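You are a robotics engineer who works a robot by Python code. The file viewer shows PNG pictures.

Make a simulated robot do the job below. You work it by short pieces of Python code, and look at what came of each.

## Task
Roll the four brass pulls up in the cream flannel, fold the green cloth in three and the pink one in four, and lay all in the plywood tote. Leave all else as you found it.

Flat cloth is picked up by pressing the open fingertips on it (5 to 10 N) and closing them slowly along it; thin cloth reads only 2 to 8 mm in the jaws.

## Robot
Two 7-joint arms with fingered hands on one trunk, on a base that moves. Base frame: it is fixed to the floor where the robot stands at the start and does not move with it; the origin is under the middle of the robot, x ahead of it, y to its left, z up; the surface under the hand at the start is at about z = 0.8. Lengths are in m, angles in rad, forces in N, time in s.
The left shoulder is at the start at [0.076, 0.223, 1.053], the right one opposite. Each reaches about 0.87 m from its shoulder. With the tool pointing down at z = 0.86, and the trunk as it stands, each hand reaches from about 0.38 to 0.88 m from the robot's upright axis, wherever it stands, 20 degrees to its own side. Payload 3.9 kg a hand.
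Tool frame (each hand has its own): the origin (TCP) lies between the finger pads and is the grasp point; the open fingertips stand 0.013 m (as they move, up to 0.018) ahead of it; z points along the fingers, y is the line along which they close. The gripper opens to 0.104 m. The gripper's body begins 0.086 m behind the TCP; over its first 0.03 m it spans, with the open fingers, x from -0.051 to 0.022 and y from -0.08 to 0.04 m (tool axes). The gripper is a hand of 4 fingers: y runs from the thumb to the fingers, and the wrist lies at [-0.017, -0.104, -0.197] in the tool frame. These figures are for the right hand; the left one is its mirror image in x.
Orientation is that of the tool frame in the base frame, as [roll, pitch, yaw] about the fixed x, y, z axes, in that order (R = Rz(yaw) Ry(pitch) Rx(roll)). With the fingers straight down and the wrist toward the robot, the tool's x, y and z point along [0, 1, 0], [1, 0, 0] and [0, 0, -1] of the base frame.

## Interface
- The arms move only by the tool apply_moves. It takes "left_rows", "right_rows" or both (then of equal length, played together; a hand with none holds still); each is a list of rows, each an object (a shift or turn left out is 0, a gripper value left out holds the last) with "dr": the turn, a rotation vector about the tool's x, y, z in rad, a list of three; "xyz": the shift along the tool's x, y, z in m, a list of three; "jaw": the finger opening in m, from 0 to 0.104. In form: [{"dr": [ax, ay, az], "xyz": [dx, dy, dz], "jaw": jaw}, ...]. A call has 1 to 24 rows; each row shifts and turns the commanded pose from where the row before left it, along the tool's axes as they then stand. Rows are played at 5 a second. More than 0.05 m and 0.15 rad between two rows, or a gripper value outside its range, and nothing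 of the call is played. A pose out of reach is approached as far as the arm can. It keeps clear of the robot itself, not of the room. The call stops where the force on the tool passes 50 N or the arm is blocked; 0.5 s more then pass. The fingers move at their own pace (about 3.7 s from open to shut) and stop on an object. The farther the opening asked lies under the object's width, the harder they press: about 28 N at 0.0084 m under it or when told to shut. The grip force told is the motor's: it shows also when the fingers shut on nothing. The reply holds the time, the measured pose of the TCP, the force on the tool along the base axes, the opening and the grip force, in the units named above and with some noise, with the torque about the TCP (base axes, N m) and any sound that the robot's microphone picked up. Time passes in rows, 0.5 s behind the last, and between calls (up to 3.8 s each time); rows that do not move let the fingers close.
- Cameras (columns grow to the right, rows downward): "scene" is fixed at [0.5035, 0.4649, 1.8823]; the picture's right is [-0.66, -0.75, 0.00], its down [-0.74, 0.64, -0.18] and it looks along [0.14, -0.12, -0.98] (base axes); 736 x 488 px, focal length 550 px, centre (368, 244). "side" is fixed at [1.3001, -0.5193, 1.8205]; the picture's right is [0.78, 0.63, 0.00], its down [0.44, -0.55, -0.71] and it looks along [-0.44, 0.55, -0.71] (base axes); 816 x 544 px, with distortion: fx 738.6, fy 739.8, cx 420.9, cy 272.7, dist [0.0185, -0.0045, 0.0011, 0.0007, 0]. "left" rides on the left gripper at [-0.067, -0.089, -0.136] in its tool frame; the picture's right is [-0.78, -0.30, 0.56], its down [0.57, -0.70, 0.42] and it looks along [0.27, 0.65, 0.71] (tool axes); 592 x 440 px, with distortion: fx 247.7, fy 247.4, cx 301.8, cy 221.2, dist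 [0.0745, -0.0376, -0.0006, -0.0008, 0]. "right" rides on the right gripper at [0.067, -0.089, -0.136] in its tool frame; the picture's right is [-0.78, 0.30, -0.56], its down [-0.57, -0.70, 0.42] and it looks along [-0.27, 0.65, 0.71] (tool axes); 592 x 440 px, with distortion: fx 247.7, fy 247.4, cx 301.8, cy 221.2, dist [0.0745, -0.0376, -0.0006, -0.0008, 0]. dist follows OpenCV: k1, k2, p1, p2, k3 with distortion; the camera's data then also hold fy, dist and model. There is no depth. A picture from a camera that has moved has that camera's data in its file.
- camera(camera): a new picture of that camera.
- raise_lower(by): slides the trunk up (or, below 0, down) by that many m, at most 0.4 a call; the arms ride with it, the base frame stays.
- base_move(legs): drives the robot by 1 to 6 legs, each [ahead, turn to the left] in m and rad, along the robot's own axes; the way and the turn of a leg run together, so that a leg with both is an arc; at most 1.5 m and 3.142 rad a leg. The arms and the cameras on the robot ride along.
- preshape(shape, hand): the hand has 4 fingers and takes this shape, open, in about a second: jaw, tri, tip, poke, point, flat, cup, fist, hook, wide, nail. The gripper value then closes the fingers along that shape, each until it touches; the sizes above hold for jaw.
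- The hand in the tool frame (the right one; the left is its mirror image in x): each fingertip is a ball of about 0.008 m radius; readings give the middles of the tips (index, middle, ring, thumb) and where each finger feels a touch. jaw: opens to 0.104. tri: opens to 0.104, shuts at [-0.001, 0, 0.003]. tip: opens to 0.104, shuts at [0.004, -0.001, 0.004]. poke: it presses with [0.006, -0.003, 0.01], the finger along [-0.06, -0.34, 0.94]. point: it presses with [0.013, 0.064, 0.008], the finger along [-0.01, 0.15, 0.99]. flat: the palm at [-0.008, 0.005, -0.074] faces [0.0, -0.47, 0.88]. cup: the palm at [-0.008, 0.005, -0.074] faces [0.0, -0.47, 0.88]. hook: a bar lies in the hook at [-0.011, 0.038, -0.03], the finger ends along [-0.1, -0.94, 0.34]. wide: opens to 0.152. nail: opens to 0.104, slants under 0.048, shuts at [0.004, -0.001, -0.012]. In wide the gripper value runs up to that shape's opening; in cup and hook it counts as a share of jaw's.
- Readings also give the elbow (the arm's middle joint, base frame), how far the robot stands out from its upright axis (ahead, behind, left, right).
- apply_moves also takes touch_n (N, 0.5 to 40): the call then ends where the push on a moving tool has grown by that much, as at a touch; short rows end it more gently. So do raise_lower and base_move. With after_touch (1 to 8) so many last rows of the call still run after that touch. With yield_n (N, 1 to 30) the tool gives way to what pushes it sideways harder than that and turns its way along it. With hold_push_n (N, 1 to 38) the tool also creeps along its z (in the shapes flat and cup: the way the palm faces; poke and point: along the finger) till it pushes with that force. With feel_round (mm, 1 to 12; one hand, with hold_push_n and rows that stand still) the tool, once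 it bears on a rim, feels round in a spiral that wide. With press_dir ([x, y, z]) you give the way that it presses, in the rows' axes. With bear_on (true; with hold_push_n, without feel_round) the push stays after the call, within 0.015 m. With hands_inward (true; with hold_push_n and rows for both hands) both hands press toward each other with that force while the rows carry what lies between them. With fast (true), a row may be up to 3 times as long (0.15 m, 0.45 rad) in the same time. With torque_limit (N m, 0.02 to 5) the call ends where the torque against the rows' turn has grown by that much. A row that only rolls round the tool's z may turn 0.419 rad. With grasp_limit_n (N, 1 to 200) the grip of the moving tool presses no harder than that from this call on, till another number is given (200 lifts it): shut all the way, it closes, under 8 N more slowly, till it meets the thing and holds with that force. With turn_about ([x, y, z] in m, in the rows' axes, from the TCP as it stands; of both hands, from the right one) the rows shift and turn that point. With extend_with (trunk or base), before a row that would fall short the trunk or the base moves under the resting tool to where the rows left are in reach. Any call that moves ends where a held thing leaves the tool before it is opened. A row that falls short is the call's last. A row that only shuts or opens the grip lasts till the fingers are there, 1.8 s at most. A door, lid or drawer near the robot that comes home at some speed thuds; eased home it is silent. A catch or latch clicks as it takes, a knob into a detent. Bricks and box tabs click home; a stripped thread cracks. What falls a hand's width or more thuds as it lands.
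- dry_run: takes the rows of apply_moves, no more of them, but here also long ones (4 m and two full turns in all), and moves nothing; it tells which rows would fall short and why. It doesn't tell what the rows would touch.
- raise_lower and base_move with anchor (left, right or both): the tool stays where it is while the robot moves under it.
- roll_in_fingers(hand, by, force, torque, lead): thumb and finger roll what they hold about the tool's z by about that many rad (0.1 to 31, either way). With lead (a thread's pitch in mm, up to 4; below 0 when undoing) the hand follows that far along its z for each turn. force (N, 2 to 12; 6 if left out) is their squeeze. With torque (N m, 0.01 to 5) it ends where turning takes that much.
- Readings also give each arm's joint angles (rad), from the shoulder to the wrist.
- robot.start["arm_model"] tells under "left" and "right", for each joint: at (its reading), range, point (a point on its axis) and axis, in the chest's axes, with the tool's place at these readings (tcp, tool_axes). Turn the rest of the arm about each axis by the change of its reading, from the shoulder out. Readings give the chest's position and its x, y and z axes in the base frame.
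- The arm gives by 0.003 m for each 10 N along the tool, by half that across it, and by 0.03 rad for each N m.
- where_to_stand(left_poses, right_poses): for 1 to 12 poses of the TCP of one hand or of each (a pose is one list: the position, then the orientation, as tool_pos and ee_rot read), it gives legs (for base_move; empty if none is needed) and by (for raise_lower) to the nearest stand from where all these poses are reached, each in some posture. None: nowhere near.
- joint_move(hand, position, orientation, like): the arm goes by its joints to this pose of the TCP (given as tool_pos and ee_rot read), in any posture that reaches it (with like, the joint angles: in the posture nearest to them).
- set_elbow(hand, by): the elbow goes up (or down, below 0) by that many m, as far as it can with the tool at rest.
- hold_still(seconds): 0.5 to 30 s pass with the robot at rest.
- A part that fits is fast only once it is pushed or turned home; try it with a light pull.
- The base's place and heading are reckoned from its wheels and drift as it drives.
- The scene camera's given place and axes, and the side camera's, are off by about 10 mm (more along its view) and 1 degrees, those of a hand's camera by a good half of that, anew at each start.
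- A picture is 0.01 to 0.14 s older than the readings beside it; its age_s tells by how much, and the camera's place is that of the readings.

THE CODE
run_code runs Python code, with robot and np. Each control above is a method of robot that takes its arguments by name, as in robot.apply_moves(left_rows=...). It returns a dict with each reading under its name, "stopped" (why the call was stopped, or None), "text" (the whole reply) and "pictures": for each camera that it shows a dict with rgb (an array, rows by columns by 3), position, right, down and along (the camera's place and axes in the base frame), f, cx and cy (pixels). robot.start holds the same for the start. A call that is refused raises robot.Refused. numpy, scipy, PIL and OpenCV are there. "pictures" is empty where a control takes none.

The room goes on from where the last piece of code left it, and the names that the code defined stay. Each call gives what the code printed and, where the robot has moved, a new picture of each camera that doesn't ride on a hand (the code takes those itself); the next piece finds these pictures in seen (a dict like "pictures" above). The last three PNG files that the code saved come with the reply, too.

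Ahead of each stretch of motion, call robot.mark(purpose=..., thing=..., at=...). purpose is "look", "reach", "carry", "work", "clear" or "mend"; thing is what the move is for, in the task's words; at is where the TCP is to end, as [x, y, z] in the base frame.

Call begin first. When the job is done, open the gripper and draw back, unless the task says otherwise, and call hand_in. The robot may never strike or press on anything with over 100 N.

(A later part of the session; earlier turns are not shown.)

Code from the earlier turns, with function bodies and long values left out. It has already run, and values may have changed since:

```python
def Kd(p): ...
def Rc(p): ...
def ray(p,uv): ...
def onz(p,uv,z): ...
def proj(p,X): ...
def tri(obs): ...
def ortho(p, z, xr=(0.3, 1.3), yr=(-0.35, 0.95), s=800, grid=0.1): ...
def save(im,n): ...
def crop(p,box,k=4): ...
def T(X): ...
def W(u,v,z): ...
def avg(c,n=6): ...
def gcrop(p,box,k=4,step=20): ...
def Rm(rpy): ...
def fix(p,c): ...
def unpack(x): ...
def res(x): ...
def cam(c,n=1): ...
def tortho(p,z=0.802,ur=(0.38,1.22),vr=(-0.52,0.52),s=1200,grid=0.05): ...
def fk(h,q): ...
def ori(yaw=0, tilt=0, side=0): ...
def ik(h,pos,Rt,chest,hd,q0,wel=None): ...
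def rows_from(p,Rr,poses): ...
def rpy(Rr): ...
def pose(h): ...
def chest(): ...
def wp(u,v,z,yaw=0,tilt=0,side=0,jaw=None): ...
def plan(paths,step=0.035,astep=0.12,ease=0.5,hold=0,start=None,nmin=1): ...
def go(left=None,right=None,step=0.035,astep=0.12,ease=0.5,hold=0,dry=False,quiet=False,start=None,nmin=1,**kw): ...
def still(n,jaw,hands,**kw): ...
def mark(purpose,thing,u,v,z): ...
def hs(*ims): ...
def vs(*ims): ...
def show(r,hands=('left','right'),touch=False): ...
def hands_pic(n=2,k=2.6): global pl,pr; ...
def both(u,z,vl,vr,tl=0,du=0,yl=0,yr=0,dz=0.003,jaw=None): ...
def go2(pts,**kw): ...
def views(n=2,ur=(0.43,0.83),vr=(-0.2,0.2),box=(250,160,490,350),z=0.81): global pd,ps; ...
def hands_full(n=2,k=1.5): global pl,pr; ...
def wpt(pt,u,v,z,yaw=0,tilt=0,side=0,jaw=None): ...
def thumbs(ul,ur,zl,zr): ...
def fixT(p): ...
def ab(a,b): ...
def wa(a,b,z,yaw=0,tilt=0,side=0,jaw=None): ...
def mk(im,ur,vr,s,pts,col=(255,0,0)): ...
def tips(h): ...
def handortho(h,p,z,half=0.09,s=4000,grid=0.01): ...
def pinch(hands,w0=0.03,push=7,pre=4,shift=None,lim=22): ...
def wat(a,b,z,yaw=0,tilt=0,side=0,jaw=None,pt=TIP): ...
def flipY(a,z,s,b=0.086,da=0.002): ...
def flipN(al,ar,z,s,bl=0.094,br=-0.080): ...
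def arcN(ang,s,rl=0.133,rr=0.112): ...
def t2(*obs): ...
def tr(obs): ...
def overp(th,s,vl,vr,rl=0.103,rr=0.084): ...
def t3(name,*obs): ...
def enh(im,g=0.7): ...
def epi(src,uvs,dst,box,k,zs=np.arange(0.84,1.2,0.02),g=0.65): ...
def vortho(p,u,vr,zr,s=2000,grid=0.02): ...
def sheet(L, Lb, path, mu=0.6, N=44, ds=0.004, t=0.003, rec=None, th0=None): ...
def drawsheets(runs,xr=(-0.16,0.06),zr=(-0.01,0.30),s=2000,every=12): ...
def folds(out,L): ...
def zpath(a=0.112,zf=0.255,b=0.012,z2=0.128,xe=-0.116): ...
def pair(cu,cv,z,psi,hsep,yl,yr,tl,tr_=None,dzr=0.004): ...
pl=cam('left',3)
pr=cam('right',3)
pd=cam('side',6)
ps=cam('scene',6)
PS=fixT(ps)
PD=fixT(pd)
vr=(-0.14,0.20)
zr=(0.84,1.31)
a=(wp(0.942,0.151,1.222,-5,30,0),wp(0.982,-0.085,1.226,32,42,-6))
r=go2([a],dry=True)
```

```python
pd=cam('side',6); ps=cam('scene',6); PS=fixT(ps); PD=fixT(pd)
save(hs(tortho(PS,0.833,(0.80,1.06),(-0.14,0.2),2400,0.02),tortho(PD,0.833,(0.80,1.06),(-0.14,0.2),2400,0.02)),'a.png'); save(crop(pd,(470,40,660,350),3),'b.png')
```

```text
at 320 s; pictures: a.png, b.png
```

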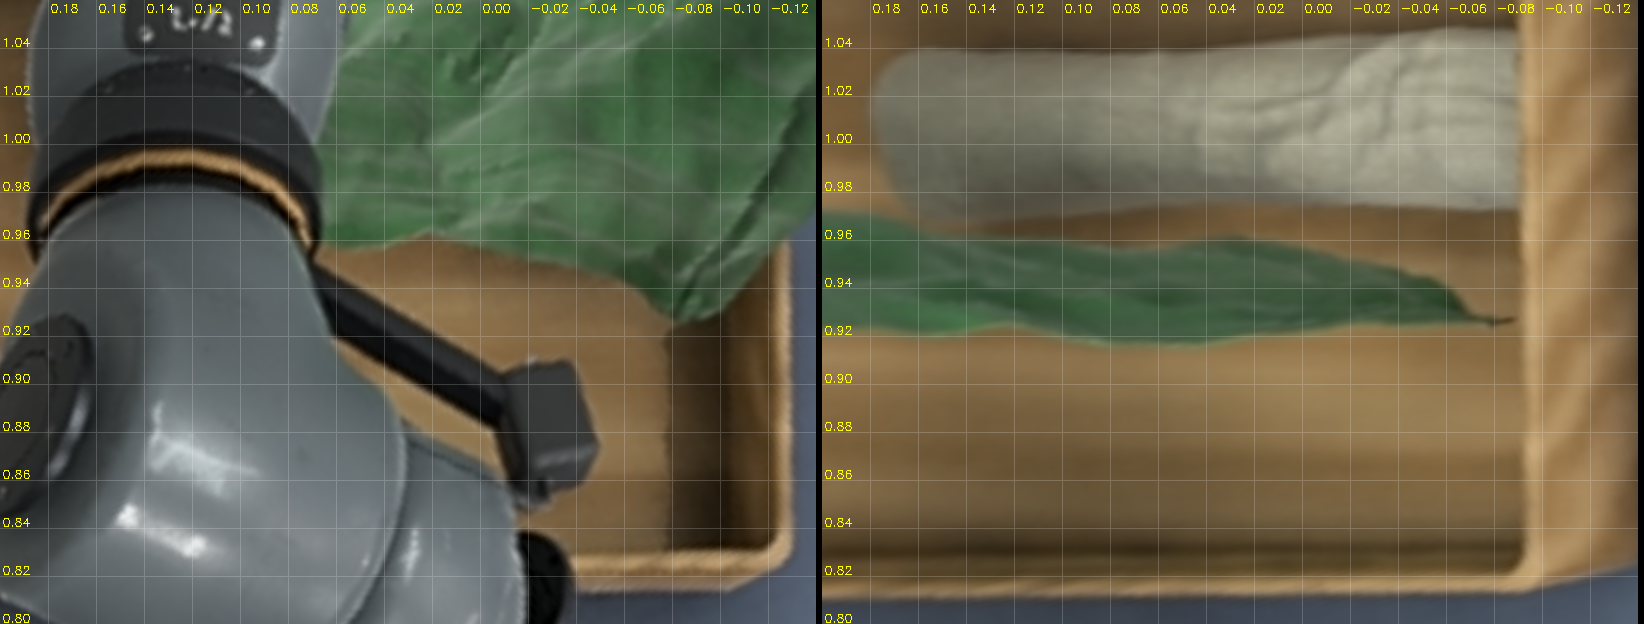

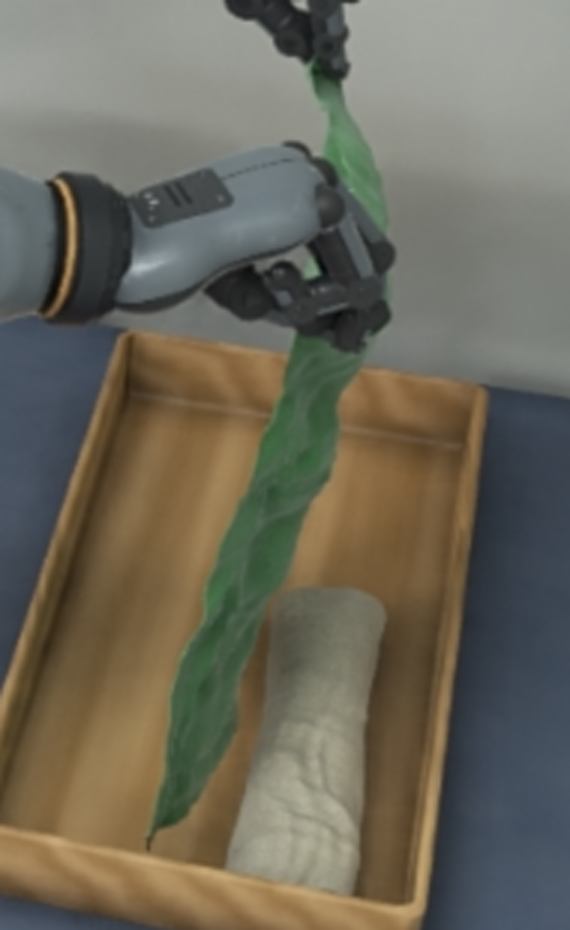

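```python
def zp(ul,ur_,h,tl,tr_,yl=-5,yr=25,sr=0,vl=0.151,vr_=-0.087): return (wp(ul,vl,0.806+h,yl,tl,0),wp(ur_,vr_,0.810+h,yr,tr_,sr))
mark('work','green cloth: fold in three',0.842,0.151,1.095)
go2([zp(0.944,0.980,0.392,30,41,yr=32,sr=-6,vr_=-0.085),zp(0.917,0.942,0.376,28,37,yr=30,sr=-4,vr_=-0.086),zp(0.842,0.844,0.289,22,26)],step=0.012,ease=0.5)
pd=cam('side',6); ps=cam('scene',6); PS=fixT(ps); PD=fixT(pd); pl=cam('left',2); pr=cam('right',2)
save(hs(tortho(PS,0.812,(0.80,1.06),(-0.14,0.2),2400,0.02),tortho(PD,0.812,(0.80,1.06),(-0.14,0.2),2400,0.02)),'a.png'); save(hs(crop(pd,(440,110,640,360),3.5),crop(pr,(0,200,400,440),3.64)),'b.png')
```

```text
t=324.6 stop=
  left T [0.8408 0.1508 1.0954] F [-1.   0.8 -0.5] w 0.0 gf 11.8 elb [0.43 0.34 1.04] touch None
  right T [ 0.8447 -0.087   1.0991] F [ 0.1  1.5 -0.2] w 0.0 gf 21.4 elb [ 0.44 -0.42  1.16] touch None
at 326 s; pictures: scene, side, a.png
```

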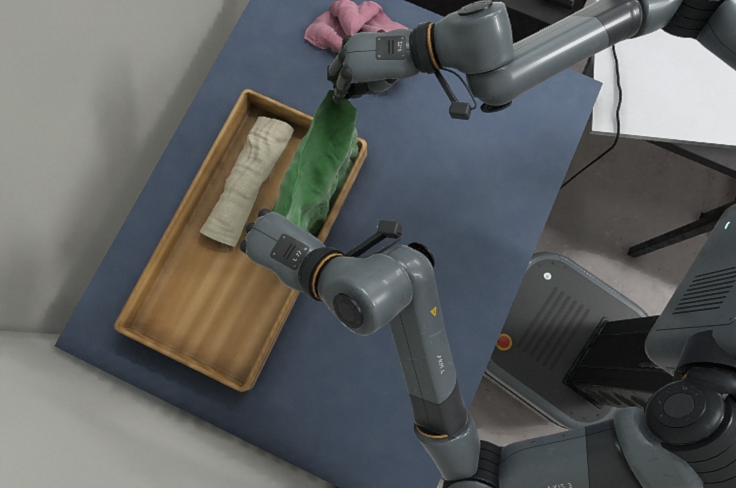

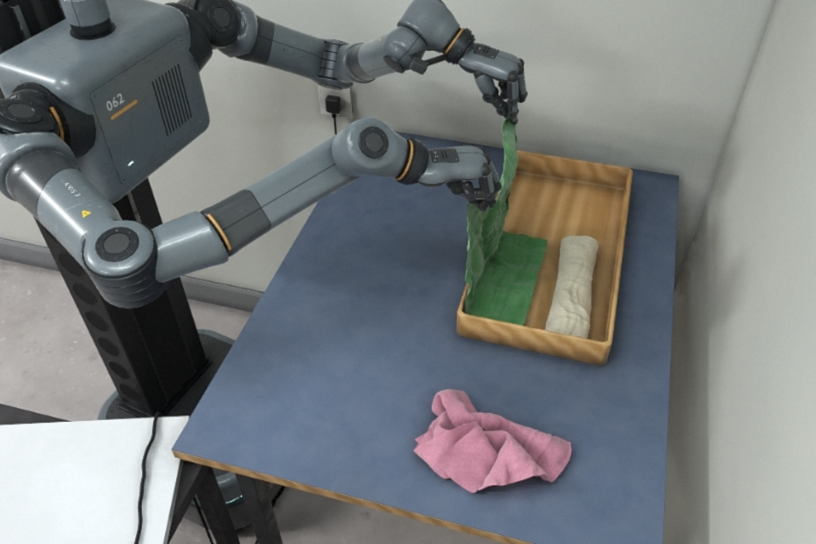

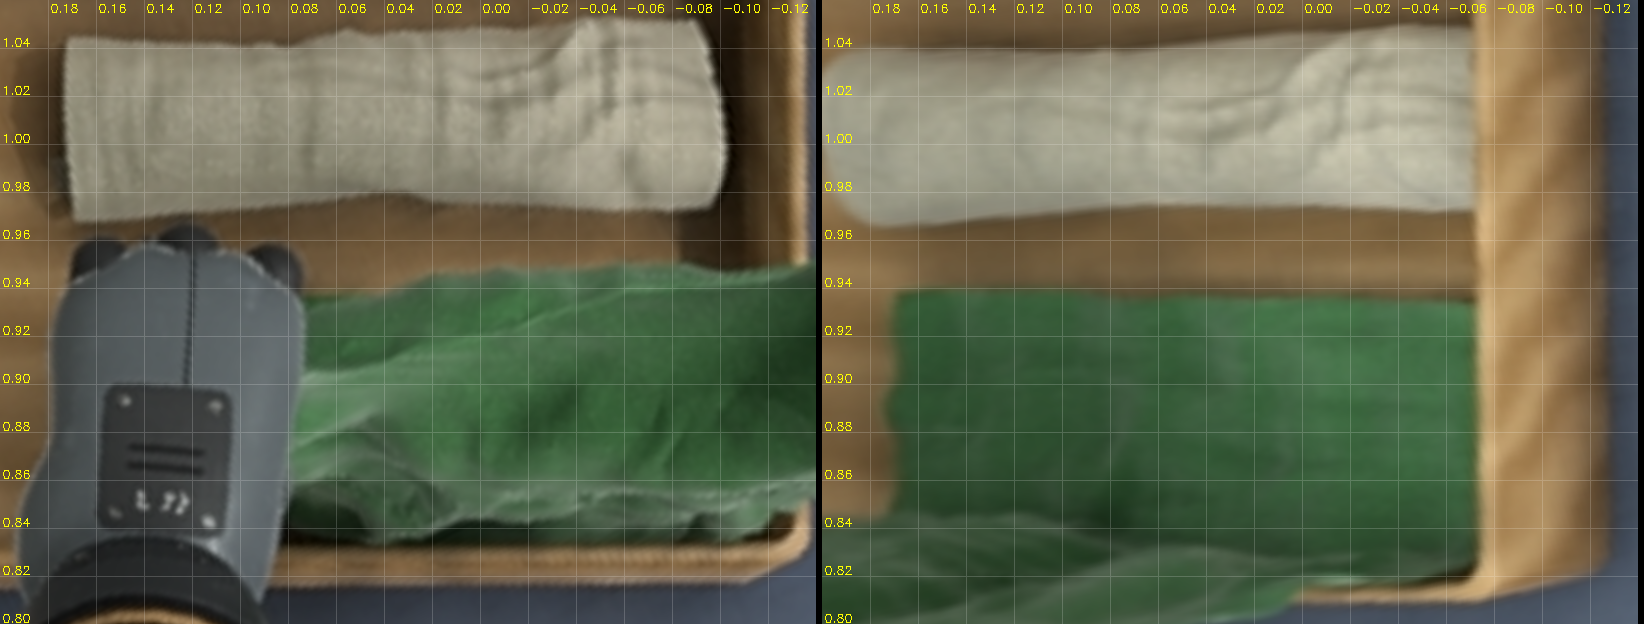

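```python
mark('mend','green cloth: first third',0.955,0.151,1.215)
go2([zp(0.925,0.935,0.382,27,35,yr=29,sr=-3),zp(0.952,0.982,0.408,30,42,yr=32,sr=-6,vr_=-0.085)],step=0.018,ease=0.6)
for i in range(2):
    pd=cam('side',4); ps=cam('scene',4)
PS=fixT(ps); PD=fixT(pd)
save(hs(tortho(PS,0.826,(0.88,1.06),(-0.14,0.2),2400,0.02),tortho(PD,0.826,(0.88,1.06),(-0.14,0.2),2400,0.02)),'a.png')
```

```text
t=328.8 stop=
  left T [0.9518 0.1507 1.2145] F [-1.5  1.1 -0.7] w 0.0 gf 12.2 elb [0.51 0.29 1.11] touch None
  right T [ 0.9817 -0.0859  1.2177] F [-0.1  1.6 -0.3] w 0.0 gf 22.2 elb [ 0.48 -0.32  1.22] touch None
at 330 s; pictures: scene, side, a.png
```

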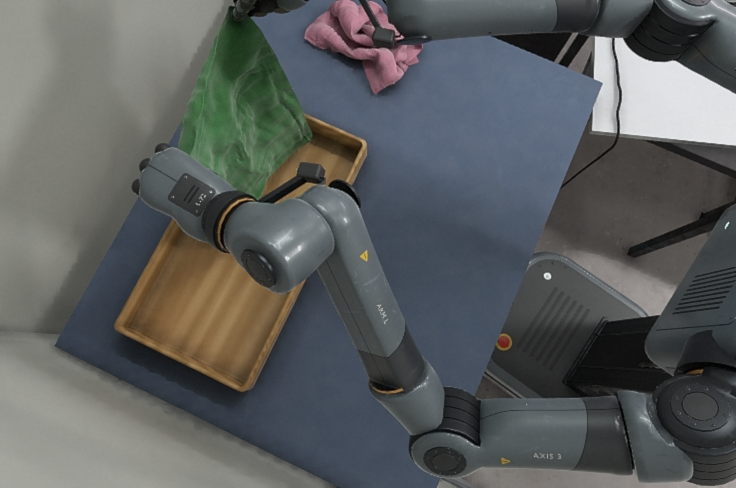

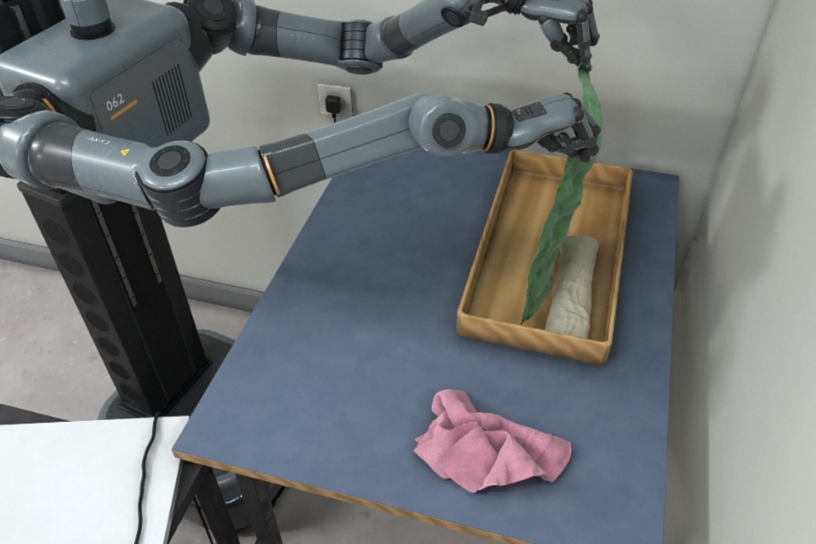

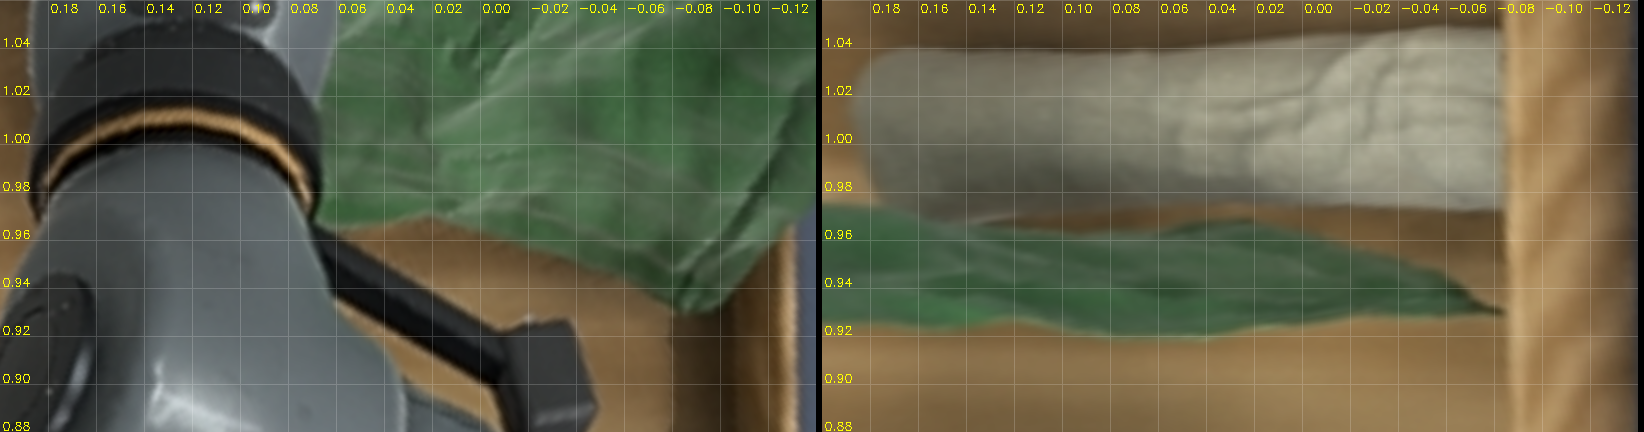

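```python
pth=[zp(0.950,0.993,0.392,30,48,yr=31,sr=-6,vr_=-0.084),zp(0.936,0.966,0.371,29,42,yr=30,sr=-5,vr_=-0.085),zp(0.89,0.90,0.318,25,33,yr=27,sr=-2),zp(0.845,0.848,0.270,22,26)]
r=go2(pth,dry=True)
if 'every row is in reach' in r['text']:
    mark('work','green cloth: fold in three',0.845,0.151,1.076)
    go2(pth,step=0.012,ease=0.5)
    pd=cam('side',6); ps=cam('scene',6); PS=fixT(ps); PD=fixT(pd); pr=cam('right',2)
    save(hs(tortho(PS,0.812,(0.80,1.06),(-0.14,0.2),2400,0.02),tortho(PD,0.812,(0.80,1.06),(-0.14,0.2),2400,0.02)),'a.png'); save(hs(crop(pd,(440,110,640,360),3.5),crop(pr,(0,200,400,440),2.6)),'b.png')
```

```text
DRY 8 rows: every row is in reach
left fingertips at the last pose, as now bent (base frame): [[0.728, 0.46, 1.073], [0.696, 0.469, 1.128], [0.685, 0.485, 1.133], [0.718, 0.467, 1.071]]
right fingertips at the last pose, as now bent (base frame): [[0.816, 0.257, 1.079], [0.822, 0.237, 1.078], [0.816, 0.202, 1.136], [0.814, 0.245, 1.076]]
t=334.4 stop=
  left T [0.8459 0.1512 1.076 ] F [-1.   0.9 -0.4] w 0.0 gf 12.4 elb [0.42 0.33 1.03] touch None
  right T [ 0.8471 -0.0867  1.0804] F [-0.3  1.1 -0.3] w 0.0 gf 21.9 elb [ 0.44 -0.41  1.13] touch None
at 335 s; pictures: scene, side, a.png, b.png
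```

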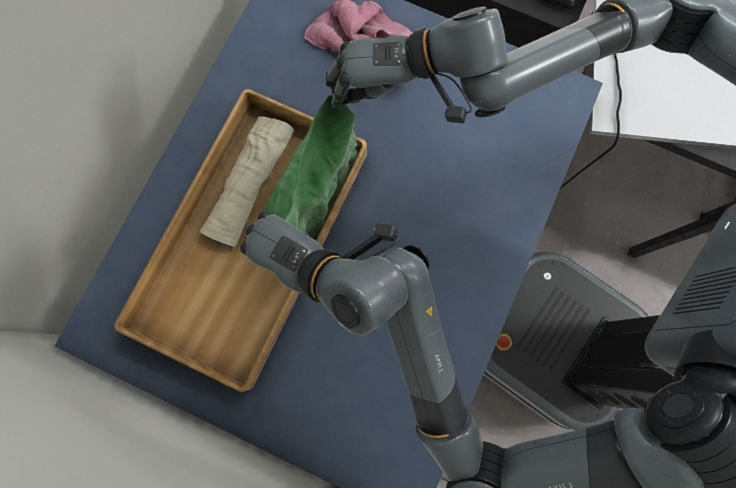

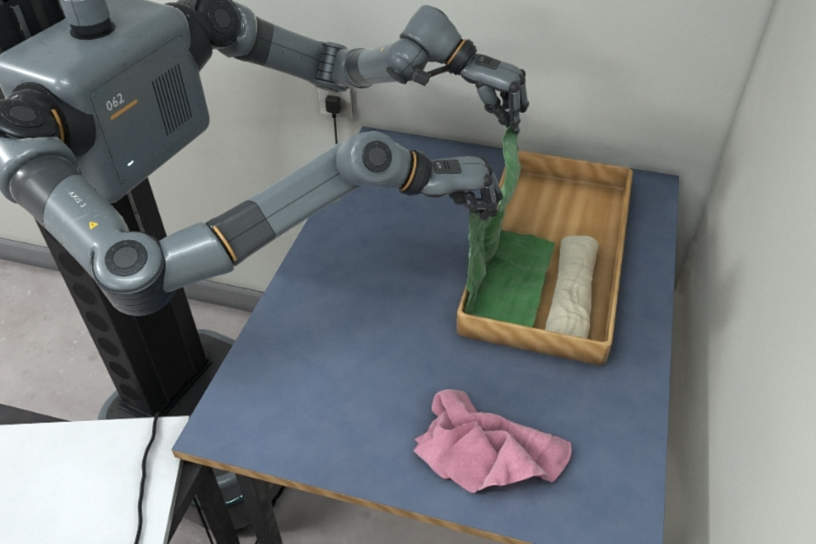

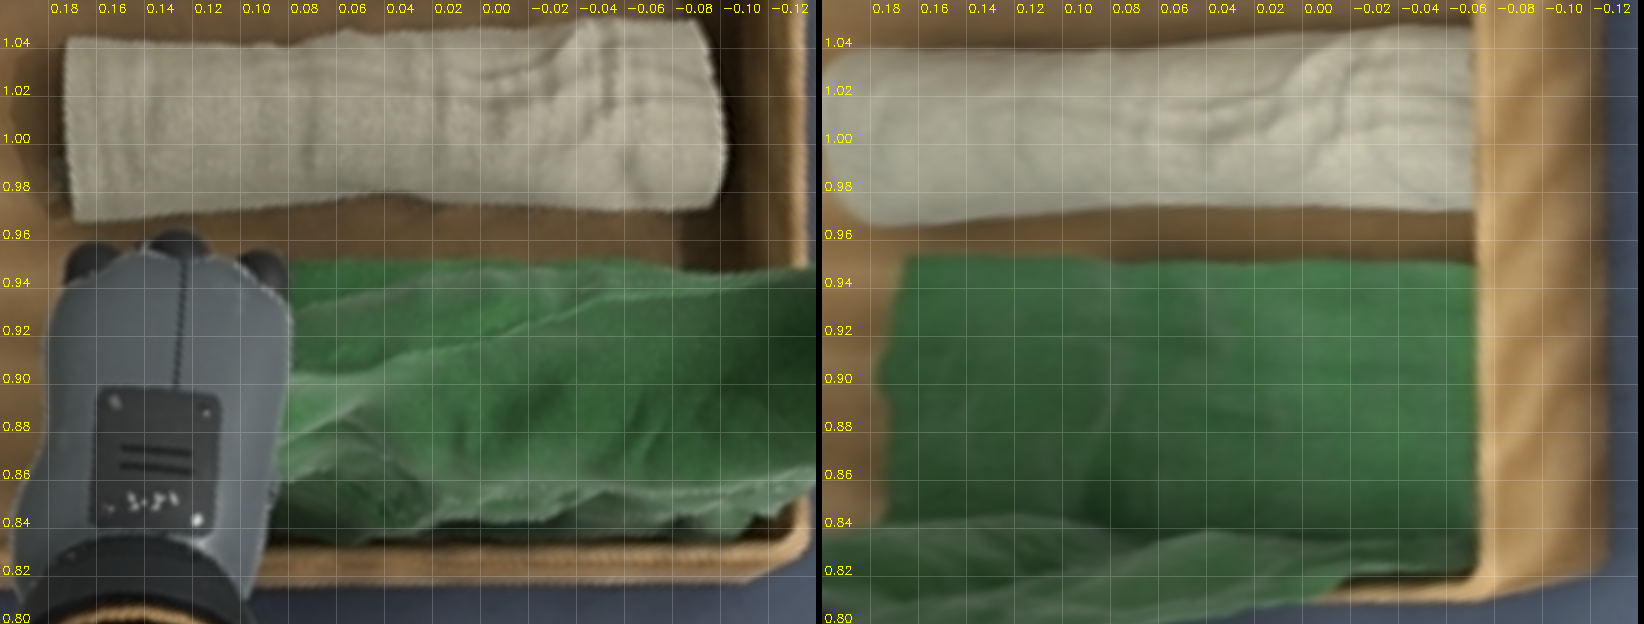

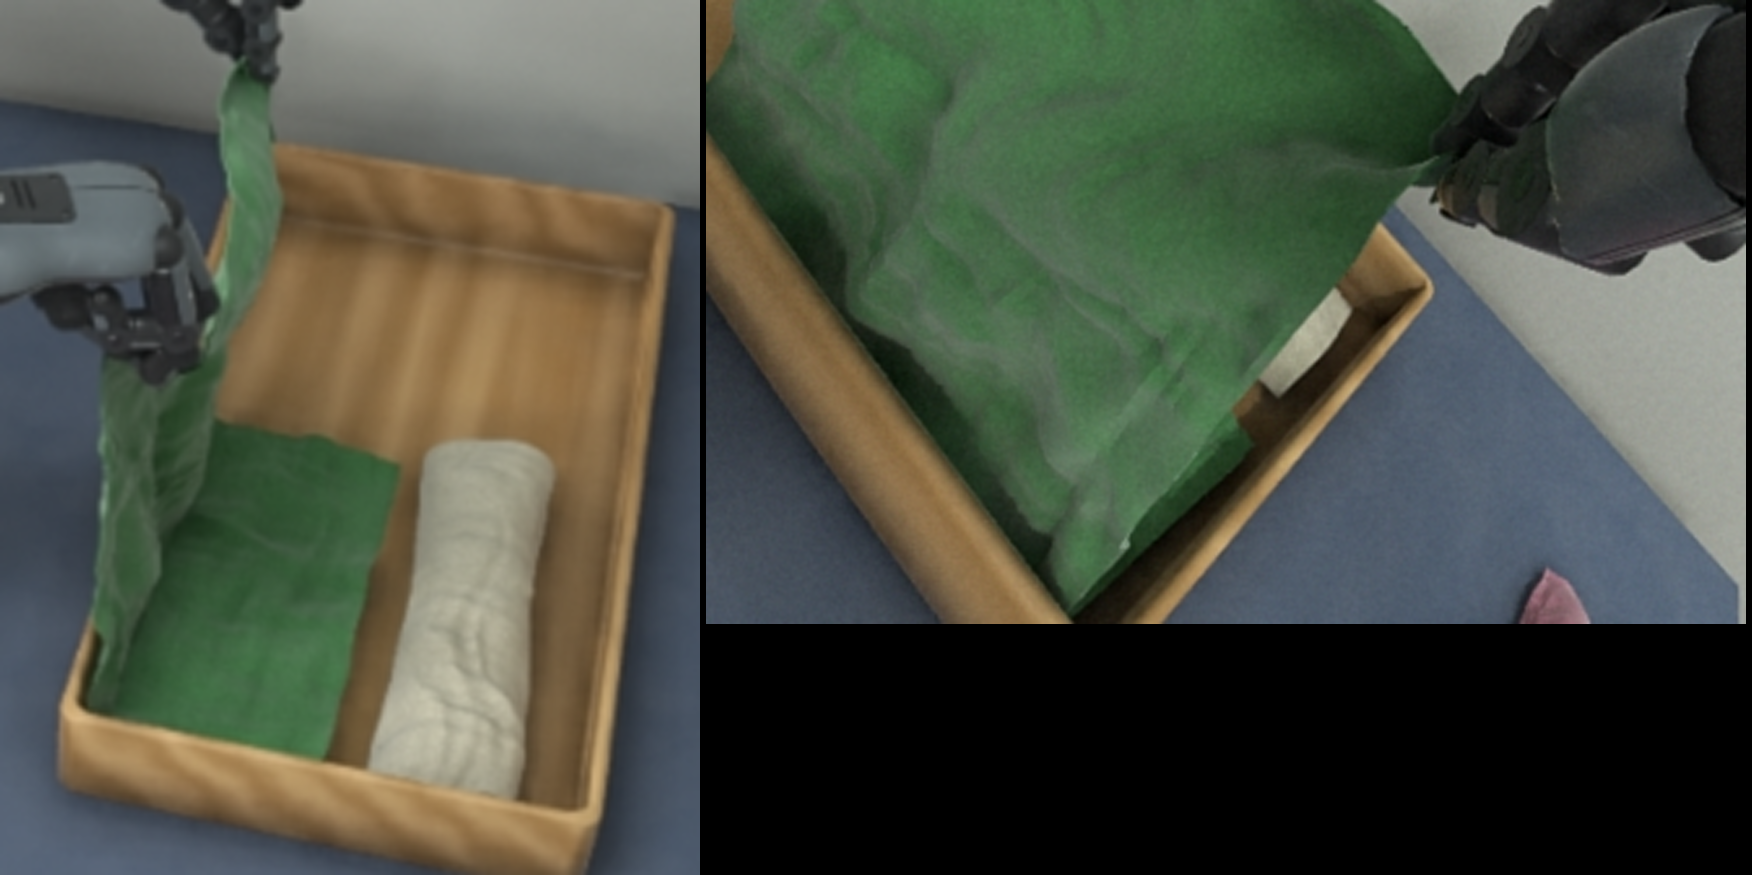

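```python
p2=[zp(0.858,0.862,0.251,21,28),zp(0.935,0.938,0.169,18,36,yr=22),zp(0.966,0.966,0.131,16,40,yr=20)]
p3=[zp(0.951,0.951,0.099,14,36,yr=20),zp(0.897,0.897,0.052,8,24,yr=22),zp(0.845,0.845,0.032,3,8,yr=25)]
r=go2(p2+p3,dry=True,step=0.015)
if 'every row is in reach' in r['text']:
    mark('work','green cloth: fold in three',0.966,0.151,0.937)
    go2(p2,step=0.013,ease=0.5)
    pd=cam('side',6); ps=cam('scene',6); PS=fixT(ps); PD=fixT(pd); pr=cam('right',2); pl=cam('left',2)
    save(hs(tortho(PS,0.82,(0.80,1.06),(-0.14,0.2),2400,0.02),tortho(PD,0.82,(0.80,1.06),(-0.14,0.2),2400,0.02)),'a.png'); save(hs(crop(pl,(200,160,592,440),2.2),crop(pr,(0,160,400,440),2.2)),'b.png')
```

```text
DRY 27 rows: every row is in reach
left fingertips at the last pose, as now bent (base frame): [[0.727, 0.459, 0.833], [0.713, 0.474, 0.894], [0.704, 0.491, 0.901], [0.716, 0.466, 0.834]]
right fingertips at the last pose, as now bent (base frame): [[0.813, 0.256, 0.838], [0.819, 0.236, 0.841], [0.826, 0.215, 0.905], [0.811, 0.243, 0.839]]
t=338.7 stop=
  left T [0.9655 0.1513 0.9377] F [-0.7  0.3 -0.2] w 0.0 gf 12.3 elb [0.48 0.27 1.03] touch None
  right T [ 0.9656 -0.0877  0.9407] F [-0.1  1.7  0.1] w 0.0 gf 22.0 elb [ 0.44 -0.25  1.06] touch None
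at 339 s; pictures: scene, side, a.png, b.png
```

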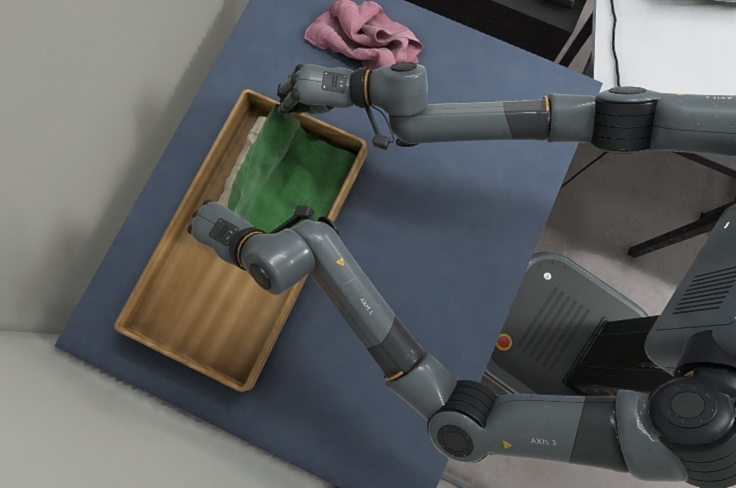

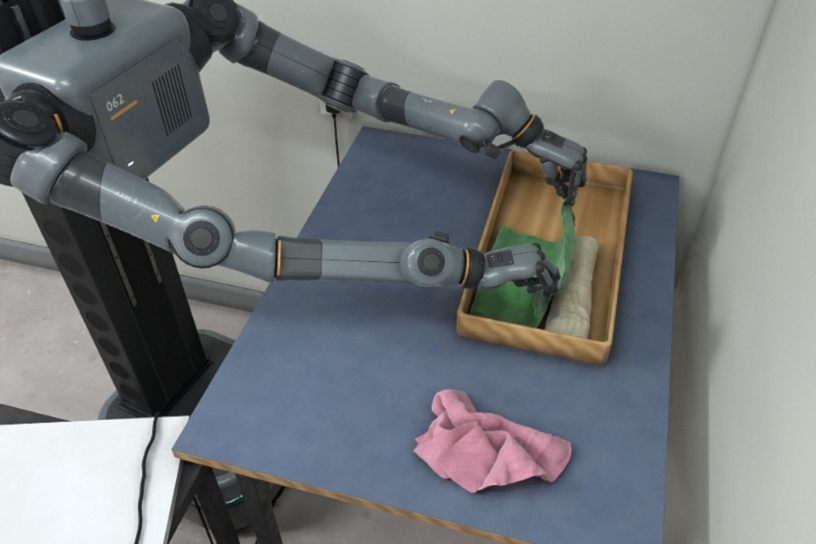

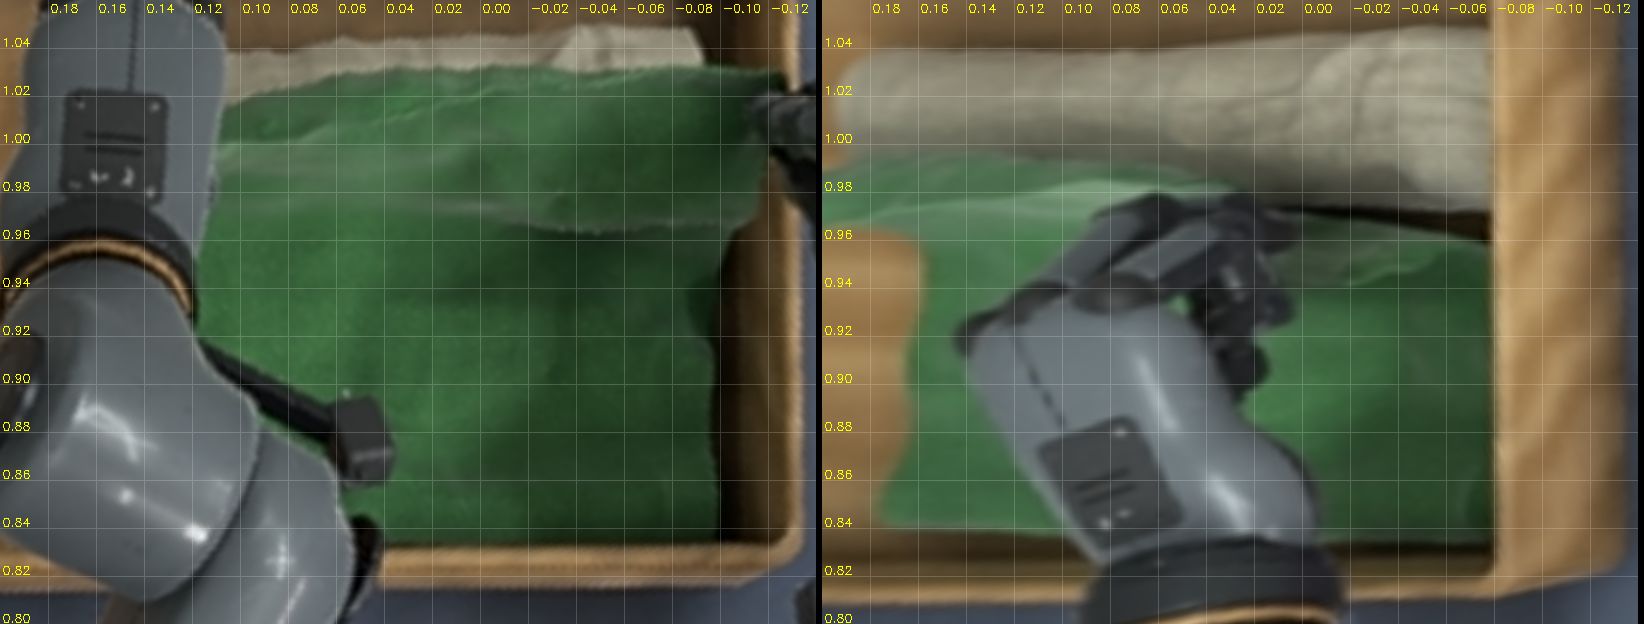

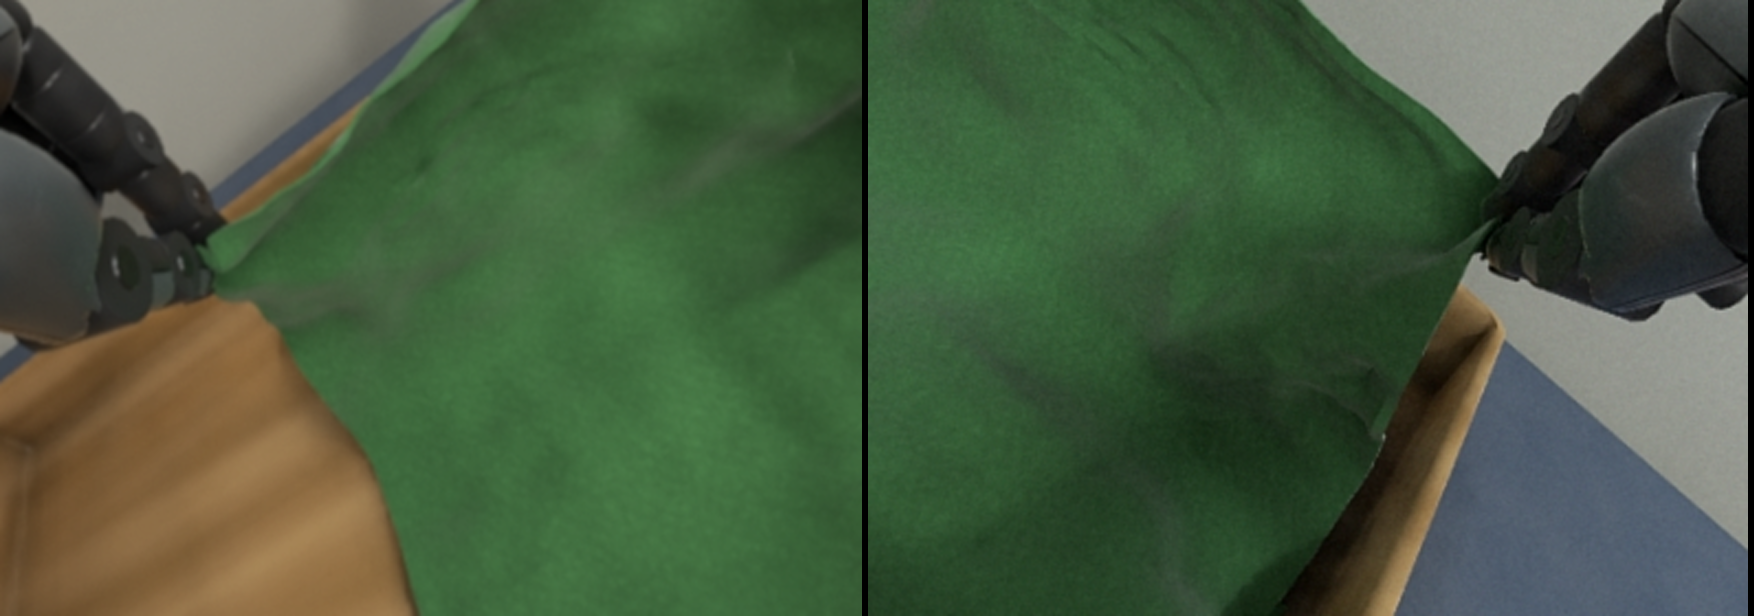

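```python
p3=[zp(0.951,0.951,0.102,16,37,yr=20),zp(0.90,0.90,0.066,16,29,yr=22),zp(0.851,0.851,0.056,15,18,yr=25)]
mark('work','green cloth: fold in three',0.851,0.151,0.862)
go2(p3,step=0.011,ease=0.5)
pd=cam('side',6); ps=cam('scene',6); PS=fixT(ps); PD=fixT(pd); pr=cam('right',2); pl=cam('left',2)
save(hs(tortho(PS,0.825,(0.80,1.06),(-0.14,0.2),2400,0.02),tortho(PD,0.825,(0.80,1.06),(-0.14,0.2),2400,0.02)),'a.png'); save(hs(crop(pl,(200,60,592,380),2.2),crop(pr,(0,60,400,380),2.2)),'b.png')
```

```text
t=342.5 stop=
  left T [0.8503 0.1507 0.8619] F [-0.7  0.4 -0.2] w 0.0 gf 12.0 elb [0.38 0.31 0.98] touch None
  right T [ 0.8514 -0.0882  0.866 ] F [-0.6  1.   0.1] w 0.0 gf 22.1 elb [ 0.43 -0.37  1.06] touch None
at 342 s; pictures: scene, side, a.png, b.png
```

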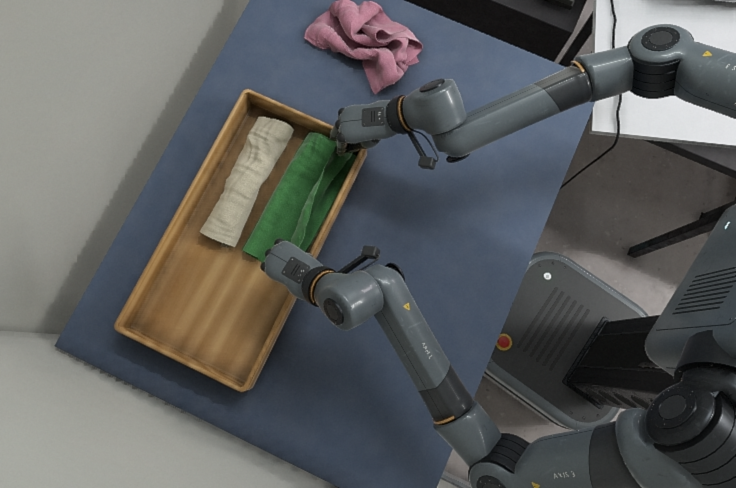

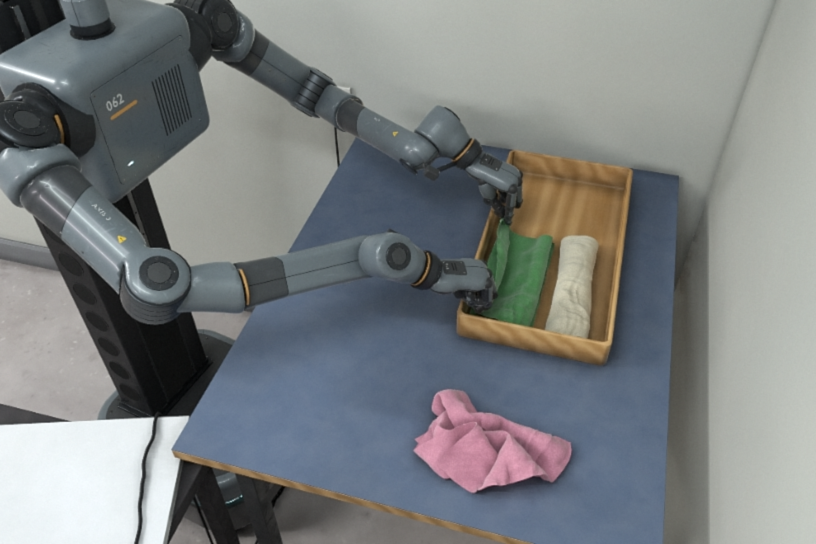

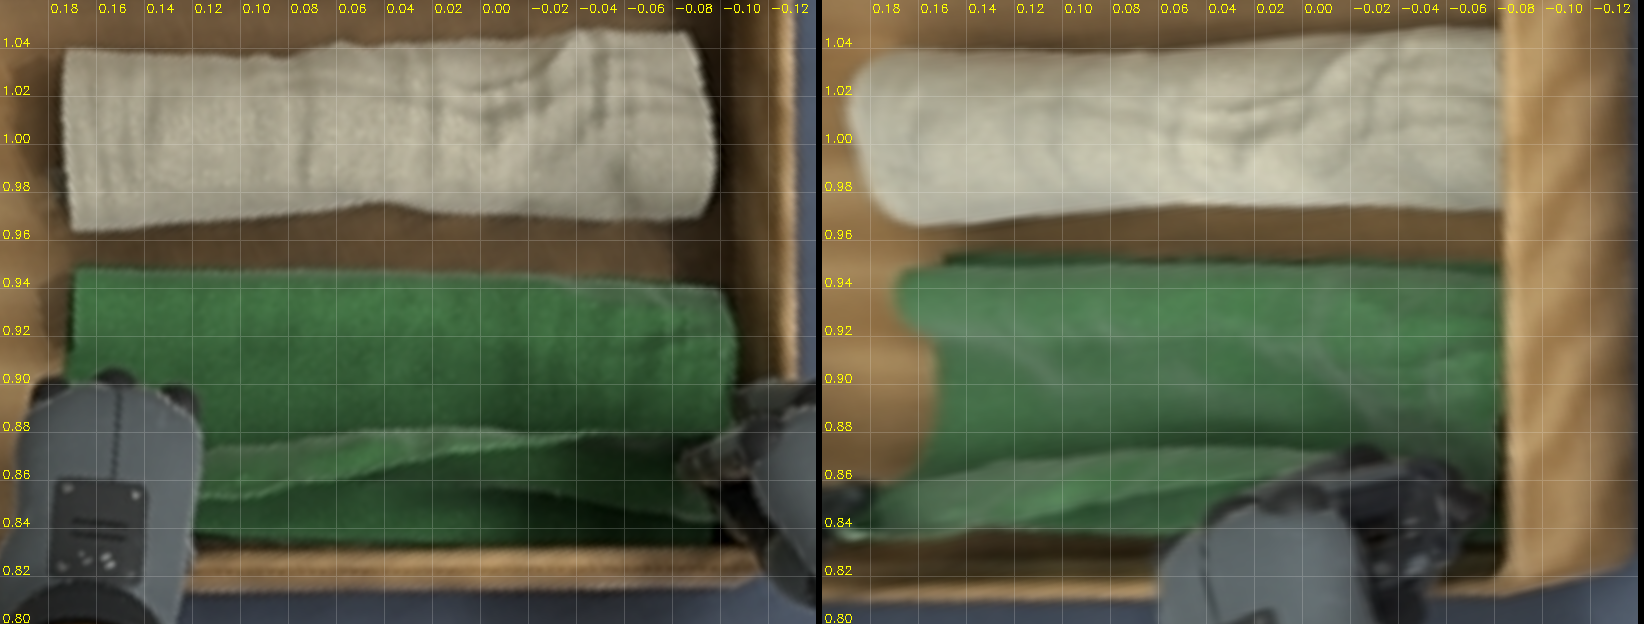

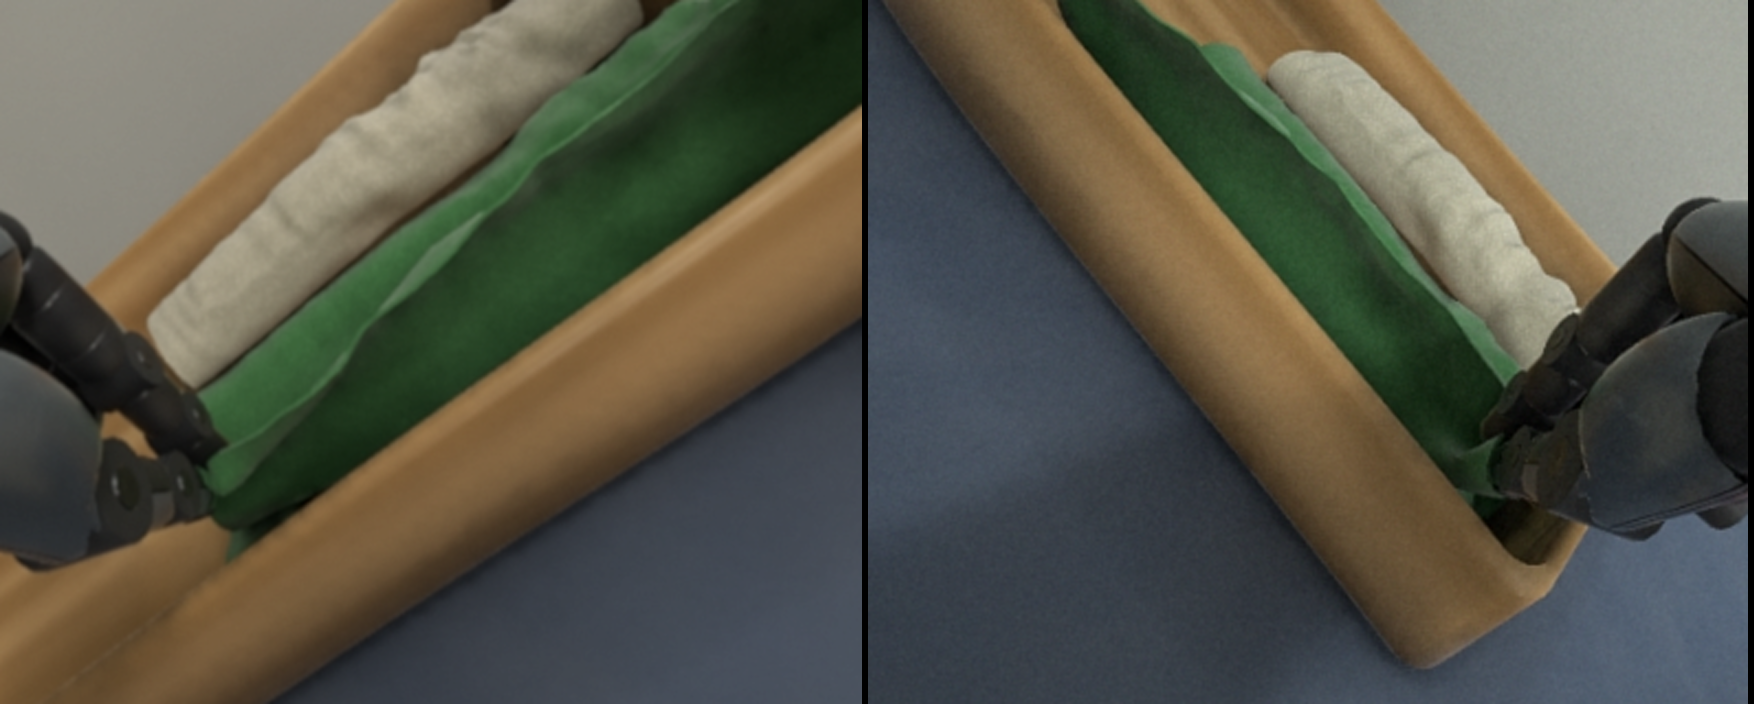

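```python
mark('work','green cloth: fold in three',0.831,0.153,0.869)
go2([zp(0.831,0.831,0.063,20,22,yr=25,vl=0.153,vr_=-0.089)],step=0.007,quiet=True)
pd=cam('side',3); a=crop(pd,(440,190,600,350),4.5)
mark('clear','green cloth',0.80,0.16,0.92)
still(2,0.026,('left','right'))
go2([zp(0.822,0.822,0.085,18,20,vl=0.156,vr_=-0.093),zp(0.79,0.79,0.125,10,12,yr=28,vl=0.16,vr_=-0.11)],step=0.02)
pd=cam('side',6); ps=cam('scene',6); PS=fixT(ps); PD=fixT(pd); pr=cam('right',2); pl=cam('left',2)
save(hs(tortho(PS,0.825,(0.80,1.06),(-0.14,0.2),2400,0.02),tortho(PD,0.825,(0.80,1.06),(-0.14,0.2),2400,0.02)),'a.png'); save(hs(crop(pl,(200,60,592,380),2.2),crop(pr,(0,60,400,380),2.2)),'b.png'); save(hs(a,crop(pd,(440,190,600,350),4.5)),'c.png')
```

```text
t=346.1 stop=
  left T [0.8321 0.1515 0.8744] F [1.  0.4 3.9] w 0.0278 gf 0.0 elb [0.35 0.32 0.97] touch ---x
  right T [ 0.8312 -0.0884  0.874 ] F [1.7 1.5 2.3] w 0.0255 gf 0.1 elb [ 0.41 -0.38  1.04] touch ---x
t=348.3 stop=
  left T [0.789  0.1614 0.9258] F [-0.3  0.4 -0.2] w 0.0274 gf 0.0 elb [0.36 0.35 1.  ] touch None
  right T [ 0.79   -0.111   0.9337] F [-0.2  0.8 -0.3] w 0.0274 gf 0.0 elb [ 0.41 -0.43  1.1 ] touch None
at 348 s; pictures: scene, side, a.png, b.png, c.png
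```

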